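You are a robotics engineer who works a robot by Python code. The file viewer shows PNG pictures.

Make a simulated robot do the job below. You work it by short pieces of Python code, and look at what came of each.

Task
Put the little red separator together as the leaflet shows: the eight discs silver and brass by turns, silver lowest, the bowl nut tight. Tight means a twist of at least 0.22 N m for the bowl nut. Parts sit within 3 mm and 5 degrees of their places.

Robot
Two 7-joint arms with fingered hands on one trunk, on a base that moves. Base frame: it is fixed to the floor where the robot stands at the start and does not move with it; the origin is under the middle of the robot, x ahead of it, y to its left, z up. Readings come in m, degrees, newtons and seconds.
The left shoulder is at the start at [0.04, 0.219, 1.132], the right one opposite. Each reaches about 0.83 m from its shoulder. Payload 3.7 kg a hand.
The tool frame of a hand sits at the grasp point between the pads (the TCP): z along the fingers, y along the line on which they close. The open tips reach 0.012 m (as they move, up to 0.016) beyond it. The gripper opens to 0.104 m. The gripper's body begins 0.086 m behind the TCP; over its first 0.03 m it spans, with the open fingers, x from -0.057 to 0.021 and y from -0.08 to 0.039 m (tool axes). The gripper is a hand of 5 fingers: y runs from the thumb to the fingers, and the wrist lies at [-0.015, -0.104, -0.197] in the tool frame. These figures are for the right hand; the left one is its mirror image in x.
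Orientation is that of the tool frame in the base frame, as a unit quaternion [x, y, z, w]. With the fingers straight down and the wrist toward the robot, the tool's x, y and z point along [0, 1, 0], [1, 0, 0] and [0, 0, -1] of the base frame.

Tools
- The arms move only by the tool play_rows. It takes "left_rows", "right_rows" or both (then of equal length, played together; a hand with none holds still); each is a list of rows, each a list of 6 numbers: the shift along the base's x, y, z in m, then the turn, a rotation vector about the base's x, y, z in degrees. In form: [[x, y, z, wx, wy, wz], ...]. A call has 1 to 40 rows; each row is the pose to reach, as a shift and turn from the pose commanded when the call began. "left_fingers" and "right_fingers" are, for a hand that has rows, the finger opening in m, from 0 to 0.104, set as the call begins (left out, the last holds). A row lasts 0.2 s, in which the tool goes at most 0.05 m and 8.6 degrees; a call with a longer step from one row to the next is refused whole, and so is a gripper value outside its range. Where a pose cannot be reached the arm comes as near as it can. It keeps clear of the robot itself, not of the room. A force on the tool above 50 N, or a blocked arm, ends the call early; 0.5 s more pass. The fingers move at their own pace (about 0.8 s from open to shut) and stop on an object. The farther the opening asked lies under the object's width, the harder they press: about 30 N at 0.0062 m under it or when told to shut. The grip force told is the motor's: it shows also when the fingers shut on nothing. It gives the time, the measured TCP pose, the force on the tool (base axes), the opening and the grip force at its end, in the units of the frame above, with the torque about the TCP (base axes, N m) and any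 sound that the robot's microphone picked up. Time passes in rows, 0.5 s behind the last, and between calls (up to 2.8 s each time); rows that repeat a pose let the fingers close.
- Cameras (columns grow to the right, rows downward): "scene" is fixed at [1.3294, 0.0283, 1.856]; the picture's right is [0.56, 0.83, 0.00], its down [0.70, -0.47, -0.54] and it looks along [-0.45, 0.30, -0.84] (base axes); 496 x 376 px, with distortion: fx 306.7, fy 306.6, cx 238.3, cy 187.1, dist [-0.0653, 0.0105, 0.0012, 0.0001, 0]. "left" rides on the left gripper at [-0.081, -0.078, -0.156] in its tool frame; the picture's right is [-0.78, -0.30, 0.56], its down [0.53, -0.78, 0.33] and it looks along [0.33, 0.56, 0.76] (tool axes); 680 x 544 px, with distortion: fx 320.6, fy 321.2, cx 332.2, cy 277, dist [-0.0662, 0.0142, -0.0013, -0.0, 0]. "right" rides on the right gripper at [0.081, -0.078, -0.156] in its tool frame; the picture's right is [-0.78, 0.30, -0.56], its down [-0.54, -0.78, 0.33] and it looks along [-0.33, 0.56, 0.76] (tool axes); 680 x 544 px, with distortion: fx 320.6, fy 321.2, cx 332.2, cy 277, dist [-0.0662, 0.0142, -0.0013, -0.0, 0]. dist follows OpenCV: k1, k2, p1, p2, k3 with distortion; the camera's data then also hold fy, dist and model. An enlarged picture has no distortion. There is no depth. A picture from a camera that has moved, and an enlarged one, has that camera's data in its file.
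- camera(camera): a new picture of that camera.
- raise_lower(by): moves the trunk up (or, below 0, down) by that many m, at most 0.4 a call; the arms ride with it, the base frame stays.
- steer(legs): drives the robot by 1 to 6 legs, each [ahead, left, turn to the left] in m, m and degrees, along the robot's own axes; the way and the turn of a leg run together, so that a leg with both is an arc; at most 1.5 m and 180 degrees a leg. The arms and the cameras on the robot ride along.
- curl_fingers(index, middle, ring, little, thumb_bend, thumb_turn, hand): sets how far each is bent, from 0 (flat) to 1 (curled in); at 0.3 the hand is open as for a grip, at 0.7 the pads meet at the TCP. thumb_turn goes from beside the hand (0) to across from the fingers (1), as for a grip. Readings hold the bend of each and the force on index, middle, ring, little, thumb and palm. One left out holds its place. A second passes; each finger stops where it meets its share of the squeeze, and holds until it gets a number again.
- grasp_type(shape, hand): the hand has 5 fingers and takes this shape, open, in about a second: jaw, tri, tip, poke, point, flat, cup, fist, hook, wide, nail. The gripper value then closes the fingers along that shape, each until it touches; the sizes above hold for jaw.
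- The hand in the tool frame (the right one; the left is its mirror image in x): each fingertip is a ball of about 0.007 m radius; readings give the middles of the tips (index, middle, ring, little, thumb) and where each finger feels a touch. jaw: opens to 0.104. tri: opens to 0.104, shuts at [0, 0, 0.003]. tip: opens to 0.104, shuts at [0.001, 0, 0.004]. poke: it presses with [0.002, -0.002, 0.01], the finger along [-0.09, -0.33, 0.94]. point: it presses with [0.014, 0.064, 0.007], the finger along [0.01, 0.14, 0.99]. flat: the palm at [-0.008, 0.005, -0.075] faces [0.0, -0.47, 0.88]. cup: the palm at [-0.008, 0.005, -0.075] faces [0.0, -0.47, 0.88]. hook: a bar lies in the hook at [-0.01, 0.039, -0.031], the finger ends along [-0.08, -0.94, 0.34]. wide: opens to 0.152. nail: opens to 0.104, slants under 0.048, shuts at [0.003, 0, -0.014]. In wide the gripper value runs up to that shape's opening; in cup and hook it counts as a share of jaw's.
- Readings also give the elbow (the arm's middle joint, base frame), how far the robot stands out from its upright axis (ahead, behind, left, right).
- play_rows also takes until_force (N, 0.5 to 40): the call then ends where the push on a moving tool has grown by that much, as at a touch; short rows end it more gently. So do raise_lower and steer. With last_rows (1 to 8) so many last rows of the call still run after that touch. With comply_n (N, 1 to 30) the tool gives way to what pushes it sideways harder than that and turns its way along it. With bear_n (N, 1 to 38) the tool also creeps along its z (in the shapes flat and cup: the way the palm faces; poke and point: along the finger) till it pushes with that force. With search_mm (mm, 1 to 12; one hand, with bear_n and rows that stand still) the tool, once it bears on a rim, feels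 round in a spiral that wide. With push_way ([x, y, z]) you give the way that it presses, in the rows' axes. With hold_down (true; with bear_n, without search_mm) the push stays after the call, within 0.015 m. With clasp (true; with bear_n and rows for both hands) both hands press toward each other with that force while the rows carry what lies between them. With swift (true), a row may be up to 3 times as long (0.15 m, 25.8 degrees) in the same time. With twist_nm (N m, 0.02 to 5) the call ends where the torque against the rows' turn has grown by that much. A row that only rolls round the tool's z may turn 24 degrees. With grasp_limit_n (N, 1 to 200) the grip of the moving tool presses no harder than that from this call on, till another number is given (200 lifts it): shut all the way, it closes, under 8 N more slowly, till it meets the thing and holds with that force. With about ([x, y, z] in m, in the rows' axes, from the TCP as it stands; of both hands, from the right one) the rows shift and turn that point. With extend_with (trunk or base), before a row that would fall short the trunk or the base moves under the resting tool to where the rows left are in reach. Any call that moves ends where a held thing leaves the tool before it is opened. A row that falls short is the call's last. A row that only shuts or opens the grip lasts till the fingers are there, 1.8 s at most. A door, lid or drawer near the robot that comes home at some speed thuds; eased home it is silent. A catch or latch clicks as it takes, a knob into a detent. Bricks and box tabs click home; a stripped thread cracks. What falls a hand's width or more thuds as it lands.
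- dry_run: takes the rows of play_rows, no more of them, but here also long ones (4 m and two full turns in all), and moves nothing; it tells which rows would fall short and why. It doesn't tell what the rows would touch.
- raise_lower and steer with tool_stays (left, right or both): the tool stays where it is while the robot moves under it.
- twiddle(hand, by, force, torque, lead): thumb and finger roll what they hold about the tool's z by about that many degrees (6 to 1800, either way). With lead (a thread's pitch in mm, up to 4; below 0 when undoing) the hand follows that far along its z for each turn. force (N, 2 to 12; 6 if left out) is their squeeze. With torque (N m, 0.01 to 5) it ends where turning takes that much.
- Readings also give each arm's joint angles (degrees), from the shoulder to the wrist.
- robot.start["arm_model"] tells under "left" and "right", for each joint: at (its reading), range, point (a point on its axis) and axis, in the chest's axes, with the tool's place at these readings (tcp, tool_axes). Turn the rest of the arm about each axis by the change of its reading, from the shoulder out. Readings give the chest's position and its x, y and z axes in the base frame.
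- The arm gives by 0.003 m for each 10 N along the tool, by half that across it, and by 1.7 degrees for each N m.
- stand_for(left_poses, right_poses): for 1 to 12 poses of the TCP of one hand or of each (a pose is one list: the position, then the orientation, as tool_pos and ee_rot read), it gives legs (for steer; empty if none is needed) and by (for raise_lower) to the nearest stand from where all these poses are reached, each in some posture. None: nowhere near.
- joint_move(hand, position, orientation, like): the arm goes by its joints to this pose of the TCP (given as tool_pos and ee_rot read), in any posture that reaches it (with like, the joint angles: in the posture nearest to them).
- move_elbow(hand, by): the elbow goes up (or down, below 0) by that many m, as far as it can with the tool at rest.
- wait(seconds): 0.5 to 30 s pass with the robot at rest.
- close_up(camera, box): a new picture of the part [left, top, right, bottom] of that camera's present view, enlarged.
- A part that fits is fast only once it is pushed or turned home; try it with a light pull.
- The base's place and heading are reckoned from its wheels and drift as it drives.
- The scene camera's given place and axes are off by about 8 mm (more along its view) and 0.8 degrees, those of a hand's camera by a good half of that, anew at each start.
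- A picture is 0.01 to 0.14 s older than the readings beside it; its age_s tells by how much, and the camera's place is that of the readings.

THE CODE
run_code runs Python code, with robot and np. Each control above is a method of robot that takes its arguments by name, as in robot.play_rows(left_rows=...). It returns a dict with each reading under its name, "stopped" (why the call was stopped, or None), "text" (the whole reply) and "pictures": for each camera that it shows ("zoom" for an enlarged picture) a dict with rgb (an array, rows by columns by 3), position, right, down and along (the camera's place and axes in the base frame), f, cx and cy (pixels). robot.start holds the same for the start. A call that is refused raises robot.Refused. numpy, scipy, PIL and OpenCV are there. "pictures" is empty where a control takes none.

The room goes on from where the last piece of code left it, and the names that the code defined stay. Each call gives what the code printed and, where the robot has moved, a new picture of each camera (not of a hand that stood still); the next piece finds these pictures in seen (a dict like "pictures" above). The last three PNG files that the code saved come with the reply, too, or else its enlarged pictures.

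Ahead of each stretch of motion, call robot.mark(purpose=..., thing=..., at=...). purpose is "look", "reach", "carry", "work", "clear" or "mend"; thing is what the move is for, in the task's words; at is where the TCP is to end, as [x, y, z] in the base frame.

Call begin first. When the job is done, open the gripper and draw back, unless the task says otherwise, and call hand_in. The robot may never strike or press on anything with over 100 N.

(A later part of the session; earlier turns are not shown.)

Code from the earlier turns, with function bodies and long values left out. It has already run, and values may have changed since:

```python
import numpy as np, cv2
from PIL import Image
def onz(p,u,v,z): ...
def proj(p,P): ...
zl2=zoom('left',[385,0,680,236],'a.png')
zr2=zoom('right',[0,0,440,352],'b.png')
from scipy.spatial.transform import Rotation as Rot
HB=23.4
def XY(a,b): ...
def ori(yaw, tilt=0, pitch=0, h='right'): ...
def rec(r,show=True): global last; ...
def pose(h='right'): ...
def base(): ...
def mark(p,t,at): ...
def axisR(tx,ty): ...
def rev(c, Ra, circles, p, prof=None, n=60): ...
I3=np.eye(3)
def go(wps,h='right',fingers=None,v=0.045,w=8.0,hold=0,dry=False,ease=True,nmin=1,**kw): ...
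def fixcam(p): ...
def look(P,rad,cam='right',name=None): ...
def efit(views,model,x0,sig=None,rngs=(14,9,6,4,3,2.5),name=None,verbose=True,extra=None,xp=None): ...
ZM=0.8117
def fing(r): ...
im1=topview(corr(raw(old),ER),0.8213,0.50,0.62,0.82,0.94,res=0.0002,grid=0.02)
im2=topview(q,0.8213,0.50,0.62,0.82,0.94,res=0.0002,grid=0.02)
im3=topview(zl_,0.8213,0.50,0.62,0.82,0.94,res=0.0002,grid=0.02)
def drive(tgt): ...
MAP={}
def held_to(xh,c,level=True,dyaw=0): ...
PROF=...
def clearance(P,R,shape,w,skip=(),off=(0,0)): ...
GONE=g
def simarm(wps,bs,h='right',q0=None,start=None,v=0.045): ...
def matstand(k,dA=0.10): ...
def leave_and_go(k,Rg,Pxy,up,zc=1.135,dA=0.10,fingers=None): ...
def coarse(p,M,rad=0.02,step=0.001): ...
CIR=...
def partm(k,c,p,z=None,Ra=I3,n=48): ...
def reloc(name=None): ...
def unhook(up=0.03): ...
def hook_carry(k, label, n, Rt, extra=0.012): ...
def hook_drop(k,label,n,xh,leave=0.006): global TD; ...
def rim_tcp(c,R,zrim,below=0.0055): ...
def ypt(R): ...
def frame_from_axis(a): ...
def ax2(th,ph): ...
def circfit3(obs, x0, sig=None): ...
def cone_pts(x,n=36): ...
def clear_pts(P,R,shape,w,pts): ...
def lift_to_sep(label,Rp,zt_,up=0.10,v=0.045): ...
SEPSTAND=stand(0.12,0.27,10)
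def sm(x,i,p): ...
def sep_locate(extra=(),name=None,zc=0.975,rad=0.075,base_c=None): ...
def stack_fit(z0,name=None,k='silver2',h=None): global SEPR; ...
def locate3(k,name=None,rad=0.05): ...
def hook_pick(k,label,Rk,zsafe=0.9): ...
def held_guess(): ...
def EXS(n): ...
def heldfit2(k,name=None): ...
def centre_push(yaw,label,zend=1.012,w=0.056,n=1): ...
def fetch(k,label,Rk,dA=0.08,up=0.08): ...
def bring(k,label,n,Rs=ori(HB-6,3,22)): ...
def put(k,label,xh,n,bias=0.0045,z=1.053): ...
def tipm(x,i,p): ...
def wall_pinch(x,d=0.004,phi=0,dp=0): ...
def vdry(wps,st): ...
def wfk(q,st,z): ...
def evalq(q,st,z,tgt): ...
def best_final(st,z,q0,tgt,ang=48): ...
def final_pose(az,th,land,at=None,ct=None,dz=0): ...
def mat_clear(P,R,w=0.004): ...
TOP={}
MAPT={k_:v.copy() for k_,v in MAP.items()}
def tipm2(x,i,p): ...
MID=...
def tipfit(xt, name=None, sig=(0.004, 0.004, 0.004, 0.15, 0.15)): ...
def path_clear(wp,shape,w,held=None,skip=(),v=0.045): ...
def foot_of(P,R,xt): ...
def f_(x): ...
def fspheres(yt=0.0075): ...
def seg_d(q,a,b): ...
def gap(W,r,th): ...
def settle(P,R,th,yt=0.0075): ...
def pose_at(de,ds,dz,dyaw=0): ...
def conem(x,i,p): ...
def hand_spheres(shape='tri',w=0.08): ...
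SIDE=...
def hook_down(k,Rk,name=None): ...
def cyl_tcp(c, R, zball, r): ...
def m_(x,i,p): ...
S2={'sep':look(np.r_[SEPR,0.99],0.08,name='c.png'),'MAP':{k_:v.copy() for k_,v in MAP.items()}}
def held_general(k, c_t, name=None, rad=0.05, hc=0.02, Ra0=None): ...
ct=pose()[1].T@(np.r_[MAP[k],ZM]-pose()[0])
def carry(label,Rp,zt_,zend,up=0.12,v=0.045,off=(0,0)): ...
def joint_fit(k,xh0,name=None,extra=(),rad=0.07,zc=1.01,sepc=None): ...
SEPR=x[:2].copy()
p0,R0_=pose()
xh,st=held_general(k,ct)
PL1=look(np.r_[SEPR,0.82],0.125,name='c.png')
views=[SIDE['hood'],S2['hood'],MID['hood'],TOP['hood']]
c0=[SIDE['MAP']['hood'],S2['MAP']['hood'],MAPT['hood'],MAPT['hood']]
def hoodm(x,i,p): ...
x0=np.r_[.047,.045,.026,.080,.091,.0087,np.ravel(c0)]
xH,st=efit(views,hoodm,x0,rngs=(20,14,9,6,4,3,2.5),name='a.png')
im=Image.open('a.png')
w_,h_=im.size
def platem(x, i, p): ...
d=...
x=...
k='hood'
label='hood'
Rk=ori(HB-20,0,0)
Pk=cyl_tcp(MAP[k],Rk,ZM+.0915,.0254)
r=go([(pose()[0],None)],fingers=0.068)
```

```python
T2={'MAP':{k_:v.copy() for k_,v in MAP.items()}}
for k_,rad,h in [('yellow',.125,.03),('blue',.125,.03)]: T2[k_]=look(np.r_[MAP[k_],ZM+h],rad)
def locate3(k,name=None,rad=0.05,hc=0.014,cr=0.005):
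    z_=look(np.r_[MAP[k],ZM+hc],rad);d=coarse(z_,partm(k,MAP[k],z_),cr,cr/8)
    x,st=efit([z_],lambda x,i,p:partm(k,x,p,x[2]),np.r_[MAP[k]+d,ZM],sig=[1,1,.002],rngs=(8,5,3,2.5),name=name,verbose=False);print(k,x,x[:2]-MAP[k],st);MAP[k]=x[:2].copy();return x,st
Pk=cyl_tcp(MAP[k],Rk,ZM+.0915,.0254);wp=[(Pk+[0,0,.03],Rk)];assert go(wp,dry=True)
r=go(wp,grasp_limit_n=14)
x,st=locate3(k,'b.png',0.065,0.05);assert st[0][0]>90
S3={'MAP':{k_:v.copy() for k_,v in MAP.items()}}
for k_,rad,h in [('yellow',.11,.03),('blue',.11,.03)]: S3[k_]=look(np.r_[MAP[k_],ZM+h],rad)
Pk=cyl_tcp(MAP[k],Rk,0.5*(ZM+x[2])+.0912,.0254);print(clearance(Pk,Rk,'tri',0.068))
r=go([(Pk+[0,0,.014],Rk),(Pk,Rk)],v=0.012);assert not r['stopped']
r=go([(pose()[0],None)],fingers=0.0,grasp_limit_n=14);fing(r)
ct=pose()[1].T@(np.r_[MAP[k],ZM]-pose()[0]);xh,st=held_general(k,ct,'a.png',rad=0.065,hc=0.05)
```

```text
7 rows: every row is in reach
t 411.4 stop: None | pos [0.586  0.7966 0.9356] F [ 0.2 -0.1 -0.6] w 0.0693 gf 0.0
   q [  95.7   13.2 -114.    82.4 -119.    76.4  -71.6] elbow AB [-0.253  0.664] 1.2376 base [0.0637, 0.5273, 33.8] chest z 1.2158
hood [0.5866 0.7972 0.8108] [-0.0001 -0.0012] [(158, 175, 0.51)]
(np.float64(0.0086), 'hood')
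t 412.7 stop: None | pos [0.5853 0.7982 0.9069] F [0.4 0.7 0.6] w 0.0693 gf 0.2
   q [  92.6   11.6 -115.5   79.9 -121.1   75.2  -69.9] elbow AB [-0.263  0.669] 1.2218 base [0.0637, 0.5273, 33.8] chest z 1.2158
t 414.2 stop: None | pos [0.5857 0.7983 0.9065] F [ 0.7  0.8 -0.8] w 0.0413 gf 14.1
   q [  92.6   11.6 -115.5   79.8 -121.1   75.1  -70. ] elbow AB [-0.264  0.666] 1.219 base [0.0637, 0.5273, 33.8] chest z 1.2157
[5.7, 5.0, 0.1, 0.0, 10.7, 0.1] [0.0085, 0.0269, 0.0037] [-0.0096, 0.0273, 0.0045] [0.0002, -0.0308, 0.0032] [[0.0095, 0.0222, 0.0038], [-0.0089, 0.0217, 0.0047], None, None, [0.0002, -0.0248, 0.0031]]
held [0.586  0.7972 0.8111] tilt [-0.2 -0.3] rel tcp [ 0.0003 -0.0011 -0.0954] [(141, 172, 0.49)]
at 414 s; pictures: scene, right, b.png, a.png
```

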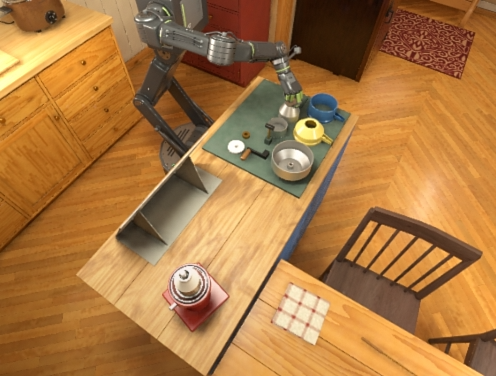

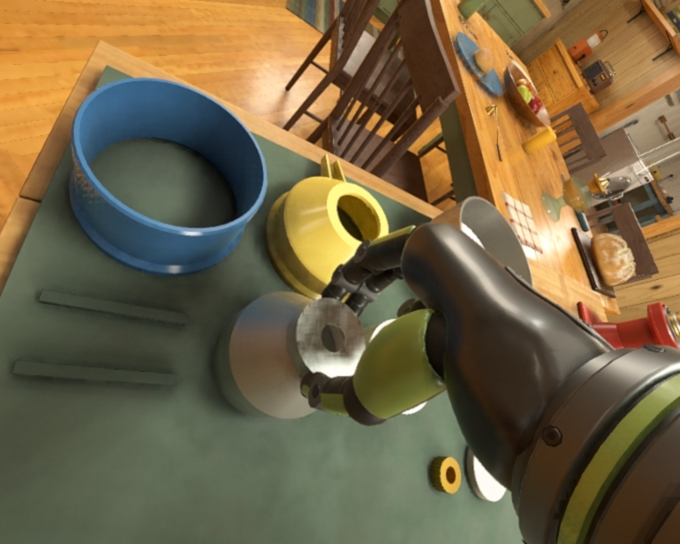

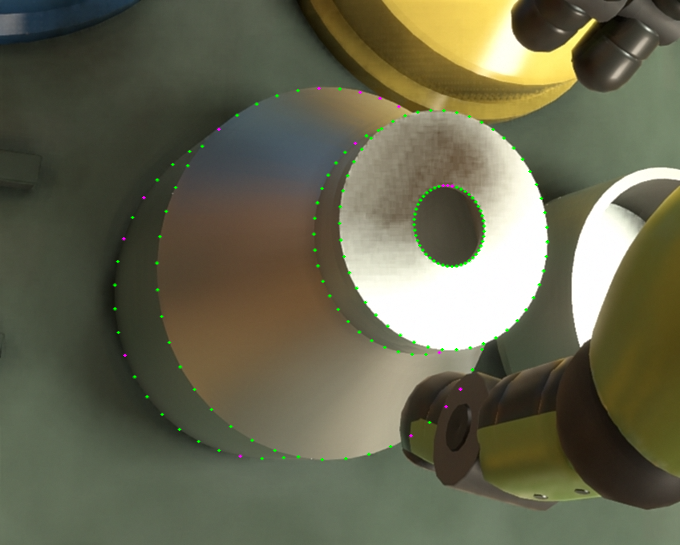

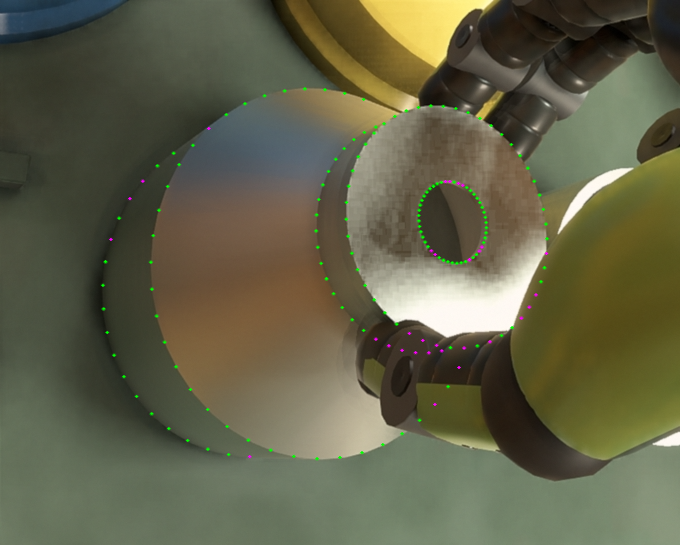

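```python
mark('carry',label,np.r_[SEPR,1.046])
p0,R0_=pose();r=go([(p0+[0,0,.03],R0_)],v=0.015);fing(r)
xh,st=held_general(k,ct,'a.png',rad=0.065,hc=0.05)
```

```text
t 415.2 stop: None | pos [0.5858 0.799  0.9372] F [ 0.5  0.4 -1.9] w 0.0392 gf 14.0
   q [  95.7   12.5 -113.9   81.8 -118.8   77.3  -71.4] elbow AB [-0.26   0.665] 1.2406 base [0.0637, 0.5273, 33.8] chest z 1.2157
[6.9, 6.7, 0.1, 0.0, 13.6, 0.0] [0.0089, 0.0256, 0.0045] [-0.009, 0.0268, 0.0044] [-0.0004, -0.0317, 0.0025] [[0.0082, 0.0219, 0.0034], [-0.0076, 0.0213, 0.0038], None, None, [0.0005, -0.0255, 0.0033]]
held [0.5857 0.7967 0.8415] tilt [-0.8 -0.2] rel tcp [-0.0001 -0.0023 -0.0957] [(141, 172, 0.49)]
at 415 s; pictures: scene, right, a.png
```

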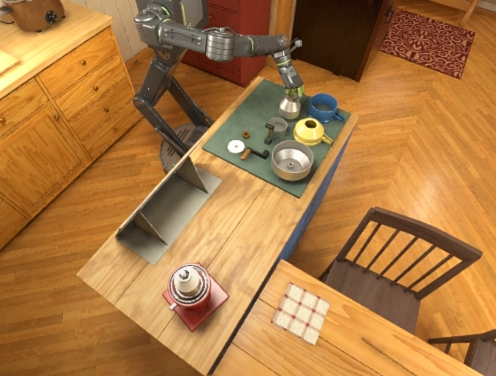

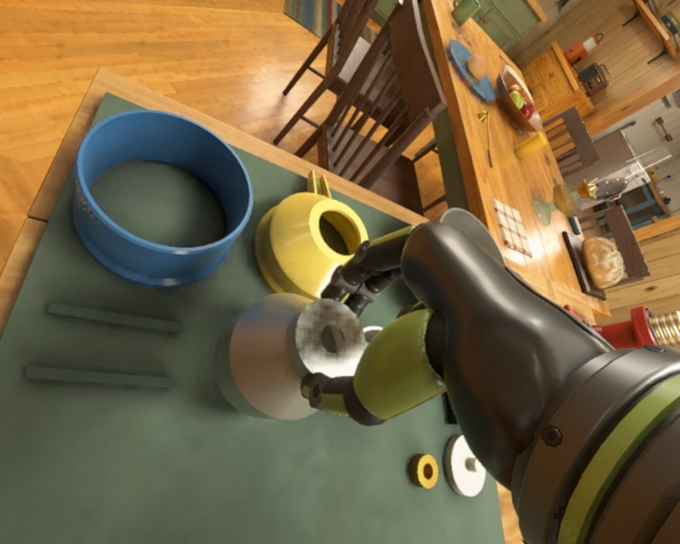

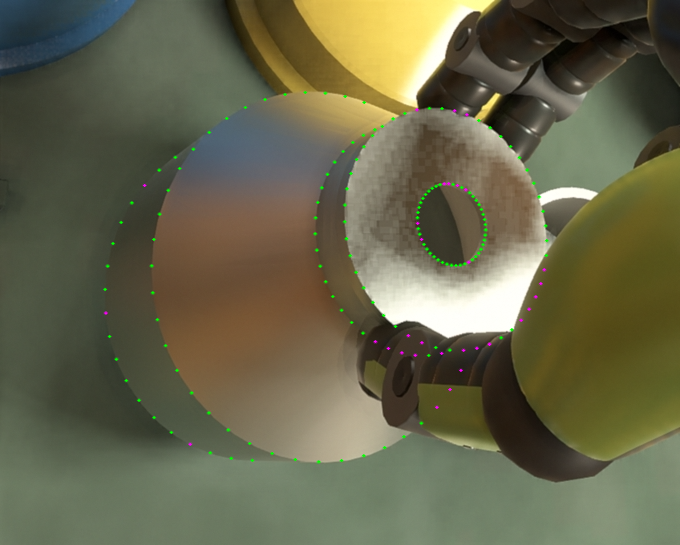

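```python
carry(label,ori(0,0,0),1.18,1.046,up=0.10);GONE.add(k)
xh,st=held_general(k,ct,rad=0.065,hc=0.05);assert st[0][0]>80 and xh[2]>1.078
r=drive(SEPSTAND);fing(r)
x,st=sep_locate([(0.992,[(0.0344,0.0005,'near')],None)],name='b.png')
xh,st=held_general(k,ct,'a.png',rad=0.065,hc=0.05)
```

```text
15 rows: every row is in reach
t 418.8 stop: None | pos [0.8078 0.5784 1.1815] F [ 0.   0.2 -2.3] w 0.0393 gf 14.2
   q [ 115.4   41.5 -104.7   63.4 -104.2   78.  -125.6] elbow AB [-0.102  0.613] 1.3212 base [0.0637, 0.5273, 33.8] chest z 1.2174
[7.2, 6.9, 0.0, 0.1, 14.0, 0.0] [0.0089, 0.0256, 0.0045] [-0.009, 0.0268, 0.0044] [-0.0004, -0.0317, 0.0025] [[0.0091, 0.0219, 0.0039], [-0.0077, 0.0211, 0.0038], None, None, [0.0001, -0.0252, 0.0034]]
held [0.8072 0.577  1.0858] tilt [-0.5  0.2] rel tcp [-0.0006 -0.0014 -0.0957] [(145, 173, 0.53)]
t 422.8 stop: None | pos [1.0441 0.0309 1.1814] F [-0.6 -0.2 -2.2] w 0.0394 gf 13.6
   q [ 115.3   41.4 -104.6   63.  -103.8   78.2 -125.9] elbow AB [0.493 0.607] 1.3213 base [0.2978, -0.0091, 33.1] chest z 1.2159
[7.2, 6.5, 0.0, 0.1, 13.7, 0.0] [0.0089, 0.0256, 0.0045] [-0.009, 0.0268, 0.0044] [0.0003, -0.0309, 0.0037] [[0.0091, 0.022, 0.0042], [-0.0076, 0.0207, 0.0038], None, None, [0.0009, -0.0259, 0.0031]]
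sep [1.0442 0.0475 0.0001] [0.0051 0.0043] [(102, 162, 0.28)]
held [1.0433 0.0302 1.0854] tilt [-0.4  0.3] rel tcp [-0.0008 -0.0007 -0.096 ] [(141, 172, 0.53)]
at 423 s; pictures: scene, right, left, b.png, a.png
```

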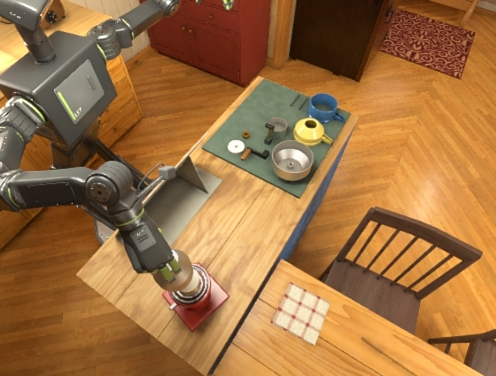

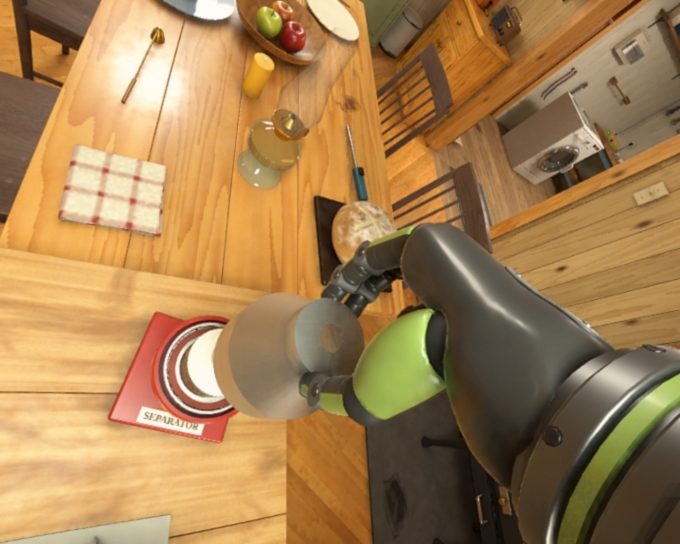

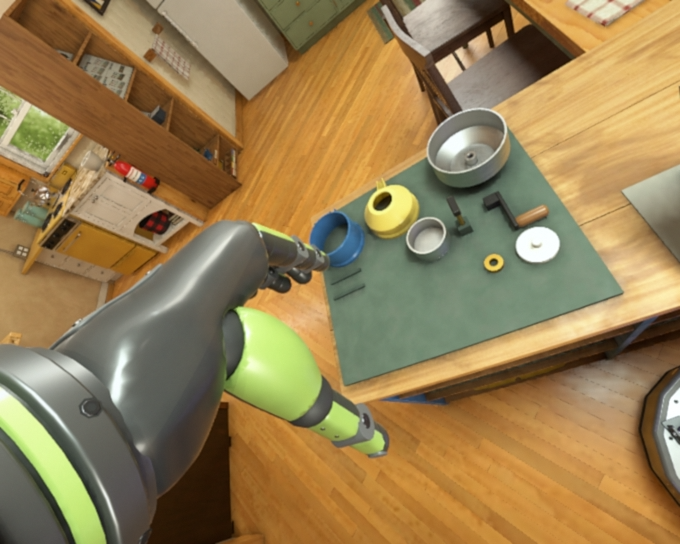

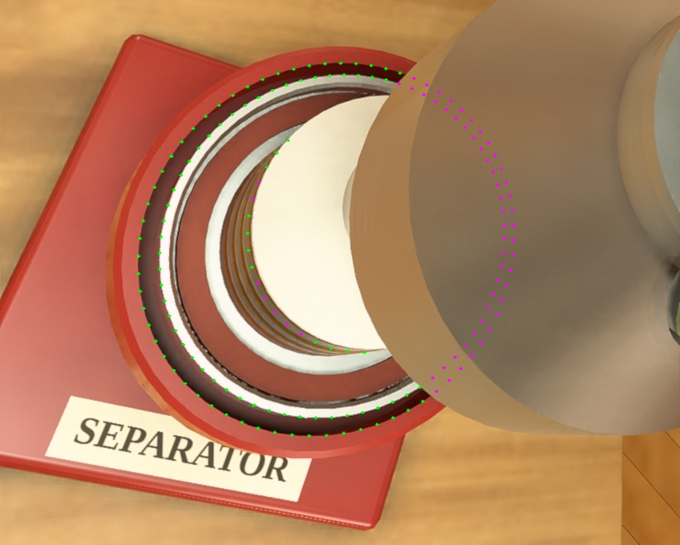

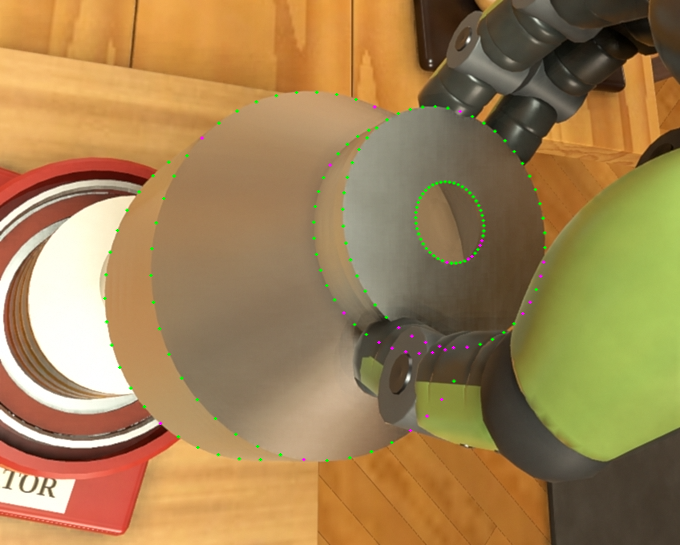

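```python
P,R=held_to(xh,np.r_[SEPR-[0.001,0],0.973],level=False)
wp=[(P+[0,0,.085],R),(P,R)];assert go(wp,dry=True,v=0.02)
r=go(wp,v=0.02);fing(r)
xh,st=held_general(k,ct,'b.png',rad=0.065,hc=0.05)
x,st=joint_fit(k,xh,'a.png',rad=0.085,zc=1.0)
```

```text
8 rows: every row is in reach
t 424.9 stop: None | pos [1.0442 0.0477 1.0682] F [ 0.2  0.3 -2.7] w 0.0395 gf 14.4
   q [ 105.1   42.9 -107.1   69.4 -110.1   69.  -115.3] elbow AB [0.495 0.62 ] 1.2744 base [0.2978, -0.0091, 33.1] chest z 1.2159
[6.8, 6.9, 0.0, 0.0, 13.6, 0.0] [0.0089, 0.0256, 0.0045] [-0.009, 0.0268, 0.0044] [-0.0003, -0.0313, 0.0029] [[0.0086, 0.0221, 0.0035], [-0.0081, 0.0206, 0.0038], None, None, [-0.0005, -0.0257, 0.0032]]
held [1.0425 0.0461 0.9726] tilt [-0.6  0.7] rel tcp [-0.0017 -0.0016 -0.0956] [(143, 172, 0.54)]
sep [ 1.0448  0.0472 -0.0008] part [1.0426 0.0462 0.9726] tilt [-0.5  0.7] offset [-0.0022 -0.001 ] [(277, 374, 0.45)]
at 425 s; pictures: scene, right, b.png, a.png
```

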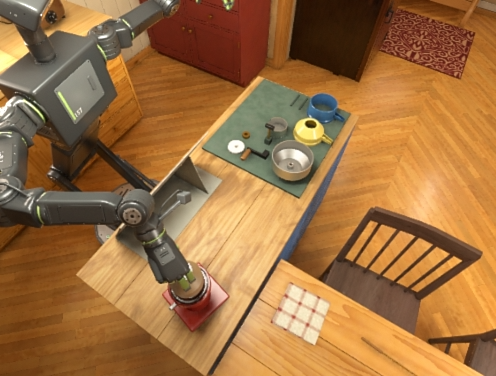

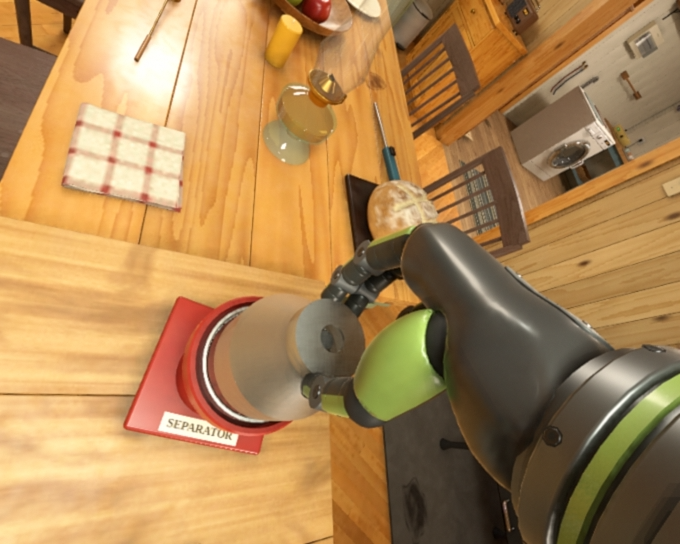

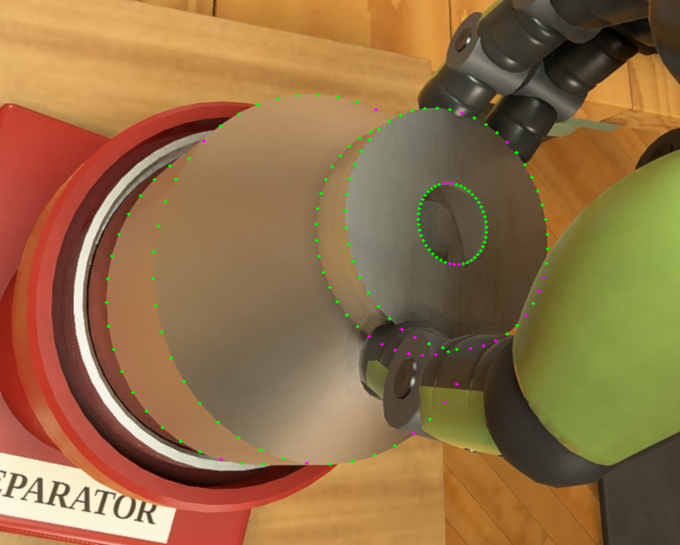

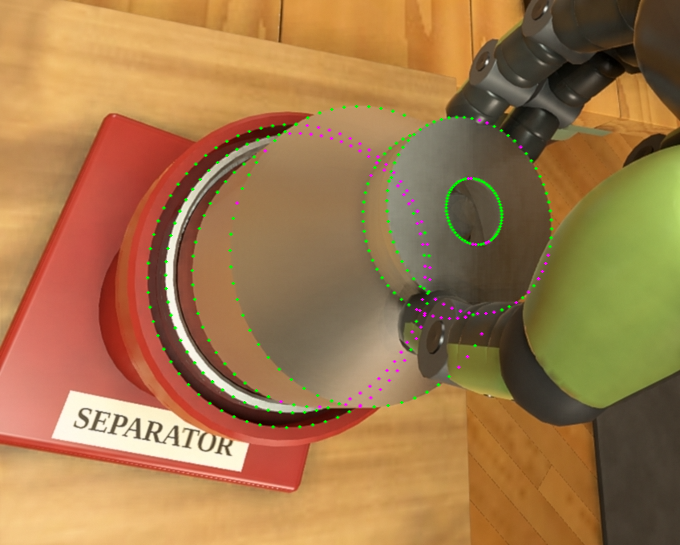

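```python
SEPR=x[:2].copy();p0,R0_=pose();R1=axisR(np.radians(.4),np.radians(-.7))@R0_;d=np.array([0.001,0.0003,0])
r=go([(p0+d+[0,0,-.004],R1),(p0+d+[0,0,-.027],R1)],v=0.004,ease=False,until_force=6);fing(r)
xh,st=held_general(k,ct,'b.png',rad=0.065,hc=0.05)
x,st=joint_fit(k,xh,'a.png',rad=0.085,zc=1.0)
```

```text
t 427.2 stop: stopped in row 7 (right hand): the force on the tool changed by as much as was asked; the commanded pose now lies on the row's line, as far along as the tool got | pos [1.0445 0.049  1.0451] F [ 1.2 -0.4 -0.4] w 0.0396 gf 13.9
   q [ 102.8   43.2 -107.7   70.4 -112.5   66.4 -112.8] elbow AB [0.496 0.619] 1.2662 base [0.2978, -0.0092, 33.1] chest z 1.2159
[7.0, 6.8, 0.1, 0.0, 13.7, 0.1] [0.0089, 0.0256, 0.0045] [-0.009, 0.0268, 0.0044] [-0.0003, -0.0313, 0.0029] [[0.0088, 0.0209, 0.0042], [-0.0087, 0.0213, 0.0044], None, None, [0.0003, -0.0266, 0.0029]]
held [1.0441 0.048  0.9495] tilt [-0.1 -0.1] rel tcp [-0.0004 -0.001  -0.0956] [(115, 172, 0.53)]
sep [ 1.0433  0.0477 -0.0008] part [1.0442 0.0485 0.9495] tilt [ 0.1 -0.1] offset [0.0009 0.0008] [(247, 374, 0.49)]
at 427 s; pictures: scene, right, b.png, a.png
```

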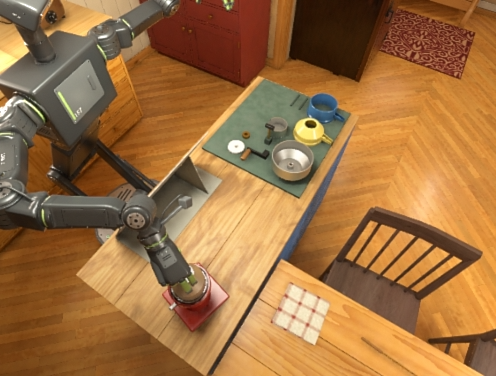

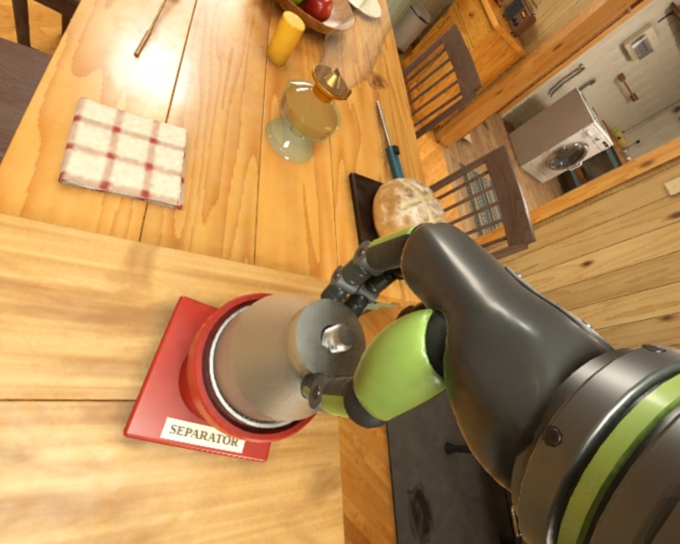

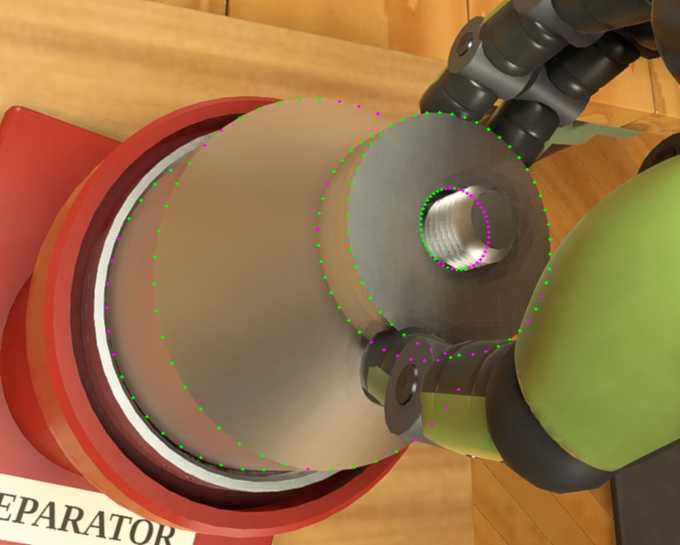

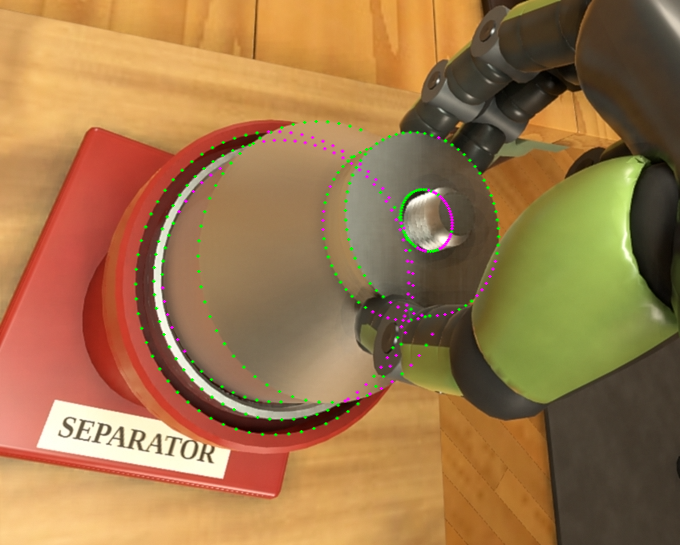

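```python
import os
print(sorted(f for f in os.listdir('.') if not f.endswith('_zoom.png'))[:80],os.getcwd())
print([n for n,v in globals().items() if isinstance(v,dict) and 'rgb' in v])
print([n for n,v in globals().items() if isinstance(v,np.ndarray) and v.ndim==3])
s_=S2['sep'];Image.fromarray(s_['rgb'][80:230,440:600]).resize((800,750),Image.LANCZOS).save('a.png')
print(proj(s_,[[*SEPR,1.04],[*SEPR,1.06]]))
```

```text
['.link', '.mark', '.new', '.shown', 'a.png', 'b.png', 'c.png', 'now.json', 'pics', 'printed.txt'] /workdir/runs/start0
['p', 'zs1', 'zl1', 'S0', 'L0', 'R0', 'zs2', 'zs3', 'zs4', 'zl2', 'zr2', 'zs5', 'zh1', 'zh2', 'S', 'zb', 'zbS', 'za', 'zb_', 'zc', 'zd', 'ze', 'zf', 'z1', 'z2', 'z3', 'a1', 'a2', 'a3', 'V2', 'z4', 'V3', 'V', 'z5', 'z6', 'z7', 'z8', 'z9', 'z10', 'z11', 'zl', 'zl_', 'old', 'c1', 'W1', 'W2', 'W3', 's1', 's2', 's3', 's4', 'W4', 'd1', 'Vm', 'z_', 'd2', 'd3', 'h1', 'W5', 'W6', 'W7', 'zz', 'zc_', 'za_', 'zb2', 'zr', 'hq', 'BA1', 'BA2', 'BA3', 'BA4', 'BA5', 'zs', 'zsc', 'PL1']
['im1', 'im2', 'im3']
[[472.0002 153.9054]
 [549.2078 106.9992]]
at 427 s; pictures: a.png
```

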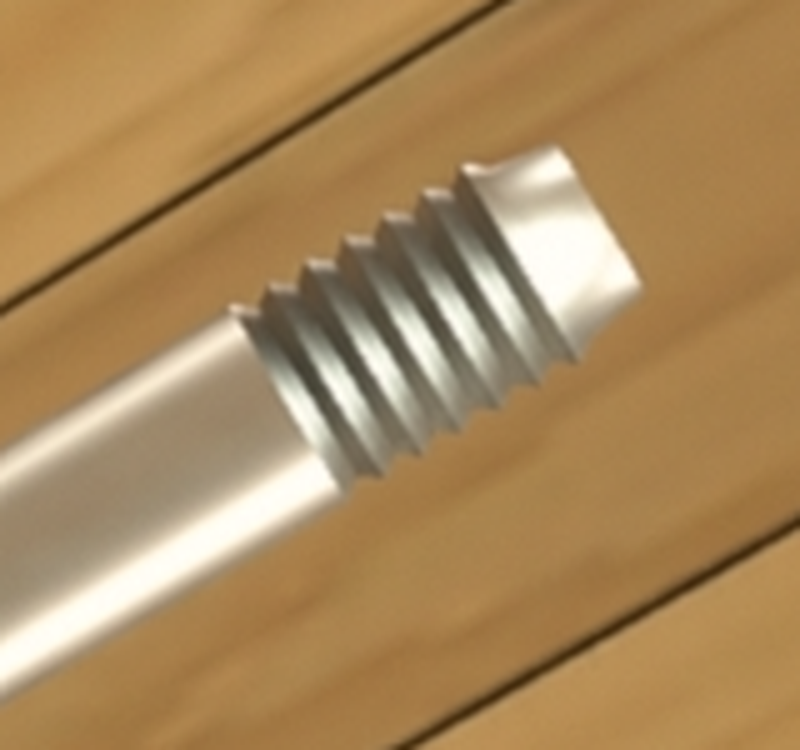

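```python
names=['zs1','zl1','zs2','zs3','zs4','zl2','zr2','zs5','zh1','zh2','zb','za','zb_','zc','zd','ze','zf','z1','z2','z3','a1','a2','a3','z4','z5','z6','z7','z8','z9','z10','z11','zl_']
T_=[]
for n in names:
    im=cv2.resize(globals()[n]['rgb'],(170,136),interpolation=cv2.INTER_AREA);im=np.ascontiguousarray(im);cv2.putText(im,n,(3,14),0,0.5,(255,0,255),2);T_.append(im)
Image.fromarray(np.vstack([np.hstack(T_[i:i+8]) for i in range(0,32,8)])).save('a.png')
```

```text
at 427 s; pictures: a.png
```

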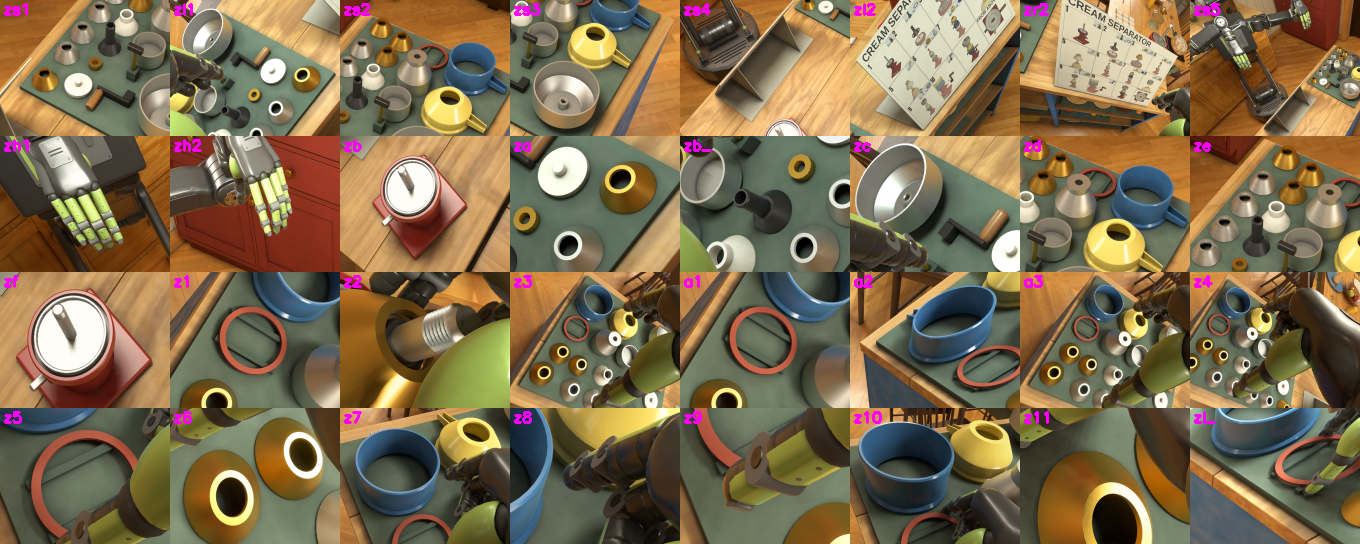

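```python
print(im1.shape,im2.shape,im3.shape)
for n,im in zip('abc',(im1,im2,im3)): Image.fromarray(im).save(n+'.png')
```

```text
(600, 600, 3) (600, 600, 3) (600, 600, 3)
at 427 s; pictures: a.png, b.png, c.png
```

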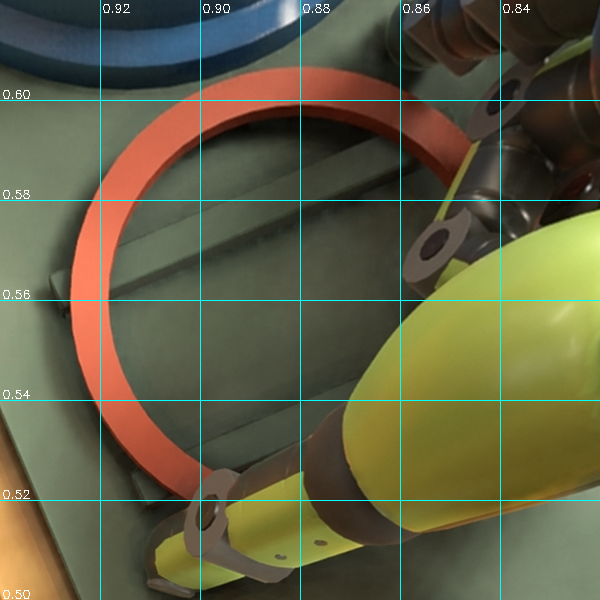

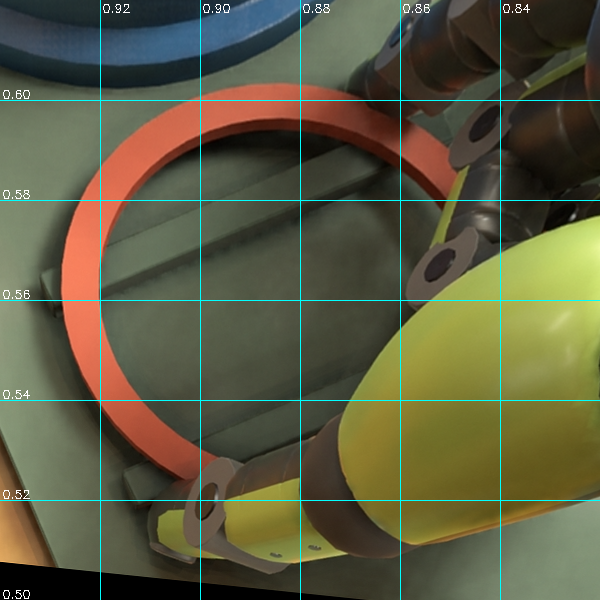

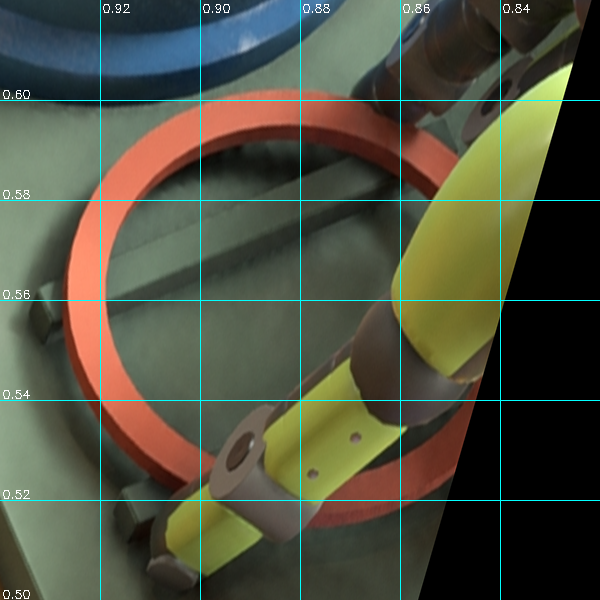

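```python
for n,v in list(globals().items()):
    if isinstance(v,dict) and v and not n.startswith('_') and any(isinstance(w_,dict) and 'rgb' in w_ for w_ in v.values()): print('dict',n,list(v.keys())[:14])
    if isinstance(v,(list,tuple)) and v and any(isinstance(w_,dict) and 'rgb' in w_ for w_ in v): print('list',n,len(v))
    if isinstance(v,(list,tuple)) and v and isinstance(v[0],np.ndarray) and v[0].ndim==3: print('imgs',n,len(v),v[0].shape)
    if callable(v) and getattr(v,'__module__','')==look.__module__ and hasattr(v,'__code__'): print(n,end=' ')
Image.fromarray(np.hstack([zl2['rgb'],zr2['rgb']])).save('a.png')
```

```text
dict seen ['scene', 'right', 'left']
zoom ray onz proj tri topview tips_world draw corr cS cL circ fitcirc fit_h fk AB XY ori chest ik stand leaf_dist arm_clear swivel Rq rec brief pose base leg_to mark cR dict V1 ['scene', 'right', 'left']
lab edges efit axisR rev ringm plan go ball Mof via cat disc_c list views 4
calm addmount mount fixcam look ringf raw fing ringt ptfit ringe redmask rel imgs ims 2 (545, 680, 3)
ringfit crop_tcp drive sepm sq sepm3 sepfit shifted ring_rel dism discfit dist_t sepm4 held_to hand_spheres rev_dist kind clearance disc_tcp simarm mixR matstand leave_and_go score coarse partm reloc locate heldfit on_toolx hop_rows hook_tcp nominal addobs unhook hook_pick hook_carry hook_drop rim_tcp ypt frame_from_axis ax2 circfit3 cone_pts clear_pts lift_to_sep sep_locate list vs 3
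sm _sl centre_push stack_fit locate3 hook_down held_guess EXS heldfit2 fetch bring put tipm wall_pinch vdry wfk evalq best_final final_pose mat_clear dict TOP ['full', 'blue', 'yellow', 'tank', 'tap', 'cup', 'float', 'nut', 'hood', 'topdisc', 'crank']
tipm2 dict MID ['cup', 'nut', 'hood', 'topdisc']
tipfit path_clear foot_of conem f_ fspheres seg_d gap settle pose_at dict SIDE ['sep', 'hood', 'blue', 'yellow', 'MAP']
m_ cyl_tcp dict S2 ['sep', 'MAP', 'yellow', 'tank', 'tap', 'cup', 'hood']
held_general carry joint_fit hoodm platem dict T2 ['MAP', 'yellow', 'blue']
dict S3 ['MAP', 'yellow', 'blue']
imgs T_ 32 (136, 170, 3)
at 427 s; pictures: a.png
```

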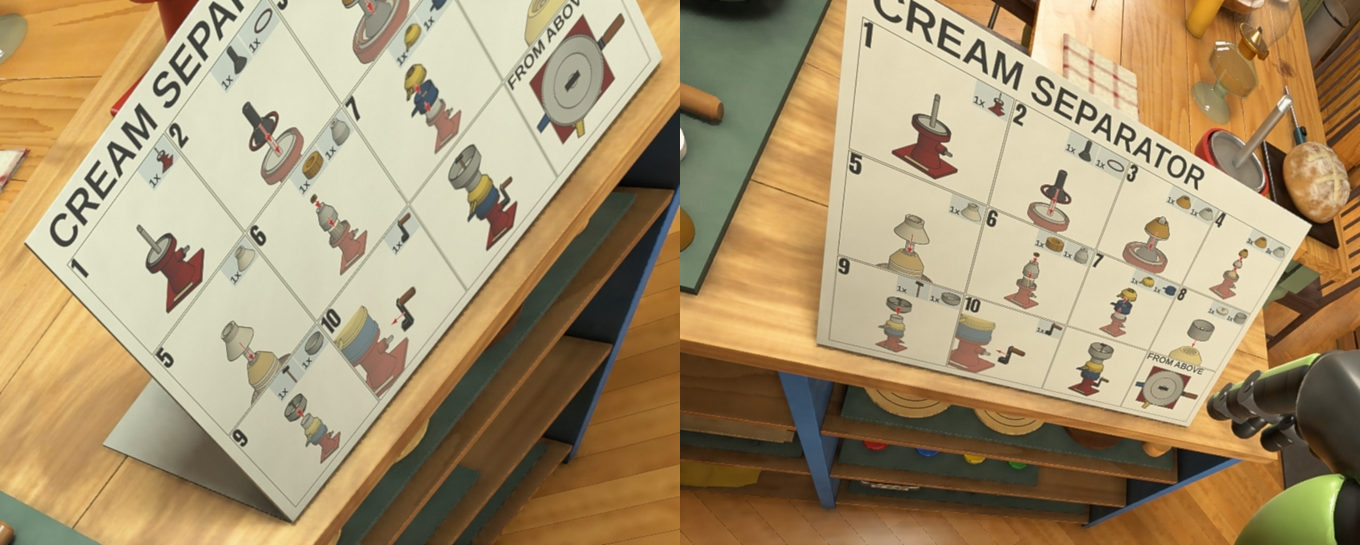

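```python
HOODTOP=1.047
k='nut';label='bowl nut';Rk=ori(HB-20,0,0)
def tip_tcp(c,R,z): return np.r_[c[:2],z]-R@np.array([0.0005,0,0])
Pk=tip_tcp(MAP[k],Rk,ZM+.0148);print(clearance(Pk,Rk,'tip',0.05,skip=(k,)))
st_=matstand(k,0.0);simarm([(Pk,Rk)],st_,q0=np.array([120,14,-108,100,-100,95,-60.]),start=(np.r_[Pk[:2],1.135],Rk))
mark('clear','hood',pose()[0]+[0,0,.05])
r=go([(pose()[0],None)],fingers=0.068);fing(r)
H1=look(np.r_[SEPR,1.0],0.08,name='c.png')
mark('reach',label,Pk)
leave_and_go(k,Rk,Pk[:2],0.05,dA=0.0)
r=robot.grasp_type(shape='tip',hand='right');rec(r);fing(r)
reloc('a.png')
```

```text
(np.float64(0.0332), 'float')
arm axis to leaflet 0.163 at 8 / 9 ik err 0.0 q end [  89.   14. -126.   99. -131.   76.  -47.] elbow [-0.08  0.66] 1.2
t 428.7 stop: None | pos [1.0447 0.0489 1.0468] F [ 0.3 -0.5  0.2] w 0.068 gf 0.1
   q [ 102.8   43.4 -107.8   70.6 -112.5   66.4 -112.6] elbow AB [0.496 0.62 ] 1.2681 base [0.2978, -0.0091, 33.1] chest z 1.2159
[0.0, 0.0, 0.0, 0.0, 0.0, 0.0] [0.0096, 0.042, 0.0042] [-0.0079, 0.0403, 0.0037] [0.0, -0.0416, 0.0035] None
12 rows: every row is in reach
t 431.7 stop: None | pos [0.7429 0.1804 1.1336] F [-0.1  0.2  0.1] w 0.068 gf 0.0
   q [ 116.6   24.5  -98.8  108.4 -101.1   98.5  -69.7] elbow AB [0.403 0.627] 1.3482 base [0.2978, -0.0092, 33.1] chest z 1.2171
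t 435.2 stop: None | pos [0.5771 0.5697 1.1342] F [-0.4 -0.3  0.6] w 0.068 gf 0.1
   q [ 116.5   24.5  -98.7  108.4 -101.1   98.5  -69.8] elbow AB [-0.019  0.638] 1.347 base [0.1315, 0.3752, 33.4] chest z 1.2171
t 436.1 stop: None | pos [0.5773 0.5693 1.1344] F [-0.3  0.5 -0.1] w 0.0972 gf 0.0
   q [ 116.6   24.5  -98.7  108.4 -101.1   98.5  -69.8] elbow AB [-0.019  0.638] 1.347 base [0.1315, 0.3752, 33.4] chest z 1.2171
[0.0, 0.0, 0.0, 0.1, 0.0, 0.1] [0.0, 0.0578, 0.0022] [-0.0084, -0.0031, -0.0416] [-0.0001, -0.0584, 0.0022] None
reloc [ 0.004  -0.0016 -0.0032] [(127, 160, 0.51)] ['nut', 'cup', 'float']
at 436 s; pictures: scene, right, left, c.png, a.png
```

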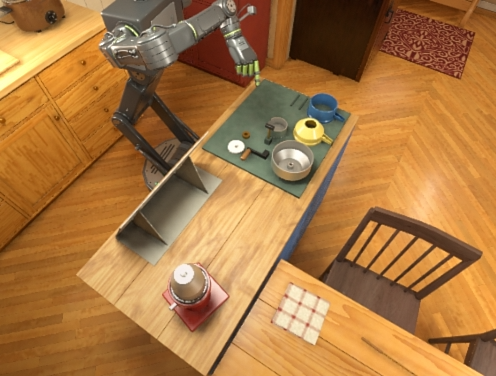

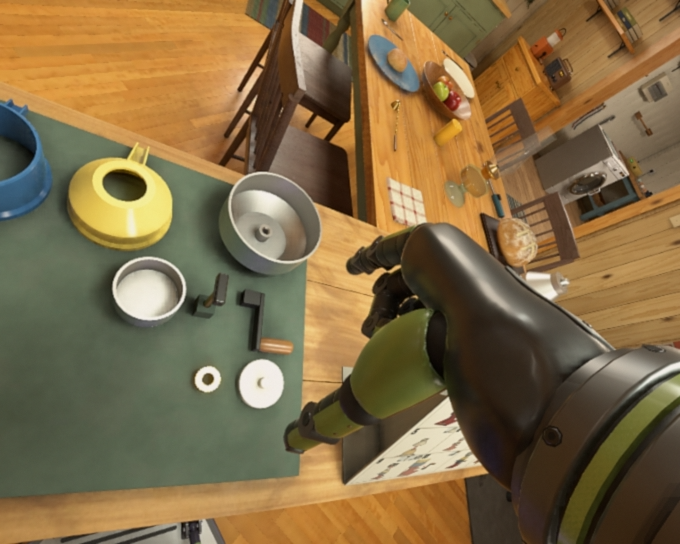

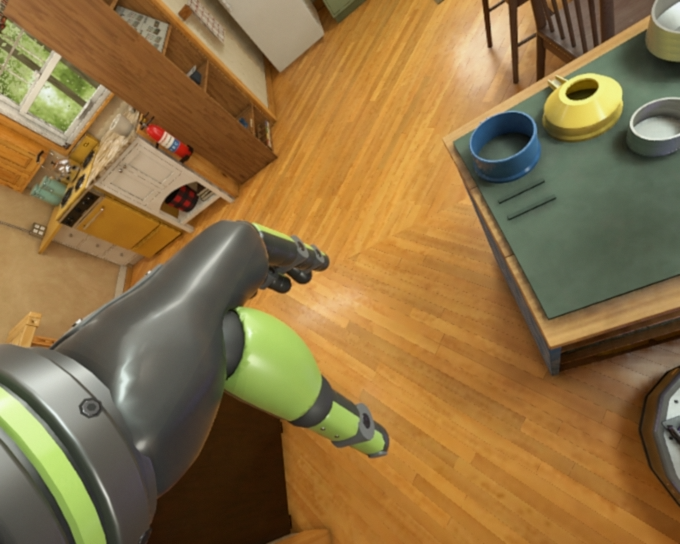

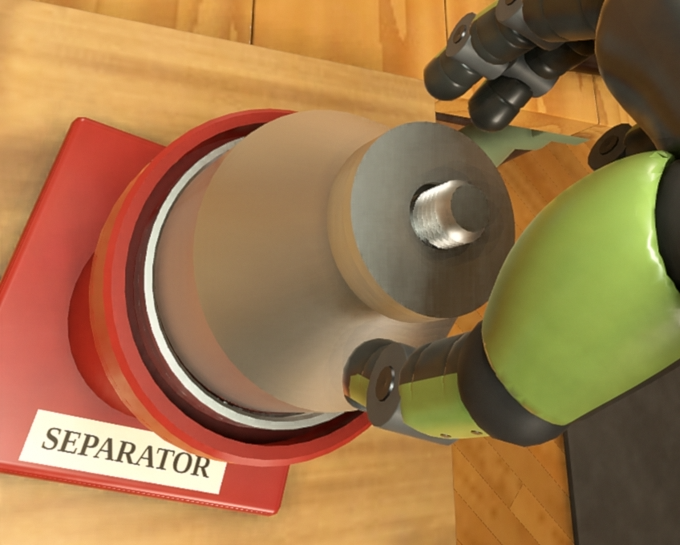

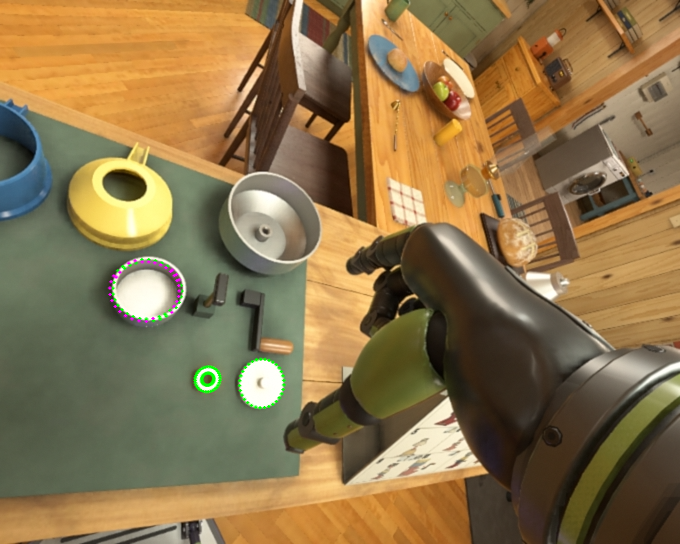

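```python
T3={'MAP':{k_:v.copy() for k_,v in MAP.items()}}
for k_,rad,h in [('yellow',.125,.03),('tank',.10,.04),('tap',.06,.05),('cup',.055,.02),('float',.045,.01)]: T3[k_]=look(np.r_[MAP[k_],ZM+h],rad)
T3['crank']=look(np.r_[MAP['float']+XY(-0.0,0.095),ZM+.01],0.075)
Pk=tip_tcp(MAP[k],Rk,ZM+.0148);wp=[(Pk+[0,0,.03],Rk)];assert go(wp,dry=True)
r=go(wp,fingers=0.052,grasp_limit_n=8);fing(r)
x,st=locate3(k,'a.png',0.028,0.008)
S4={'MAP':{k_:v.copy() for k_,v in MAP.items()}}
for k_,rad,h in [('yellow',.11,.03),('tank',.10,.04),('tap',.06,.05),('cup',.055,.02)]: S4[k_]=look(np.r_[MAP[k_],ZM+h],rad)
```

```text
8 rows: every row is in reach
t 442.3 stop: None | pos [0.5766 0.5667 0.8538] F [ 1.4 -0.4 -0.1] w 0.0527 gf 0.0
   q [  87.3   18.5 -118.9  104.  -132.9   83.1  -50.7] elbow AB [-0.052  0.669] 1.1951 base [0.1315, 0.3752, 33.4] chest z 1.2171
[0.1, 0.1, 0.0, 0.0, 0.0, 0.0] [-0.0001, 0.0332, 0.0041] [-0.0087, -0.0041, -0.0472] [-0.0005, -0.0343, 0.0032] None
nut [0.5757 0.5679 0.8129] [-0.0017 -0.0011] [(64, 96, 0.64)]
at 442 s; pictures: scene, right, a.png
```

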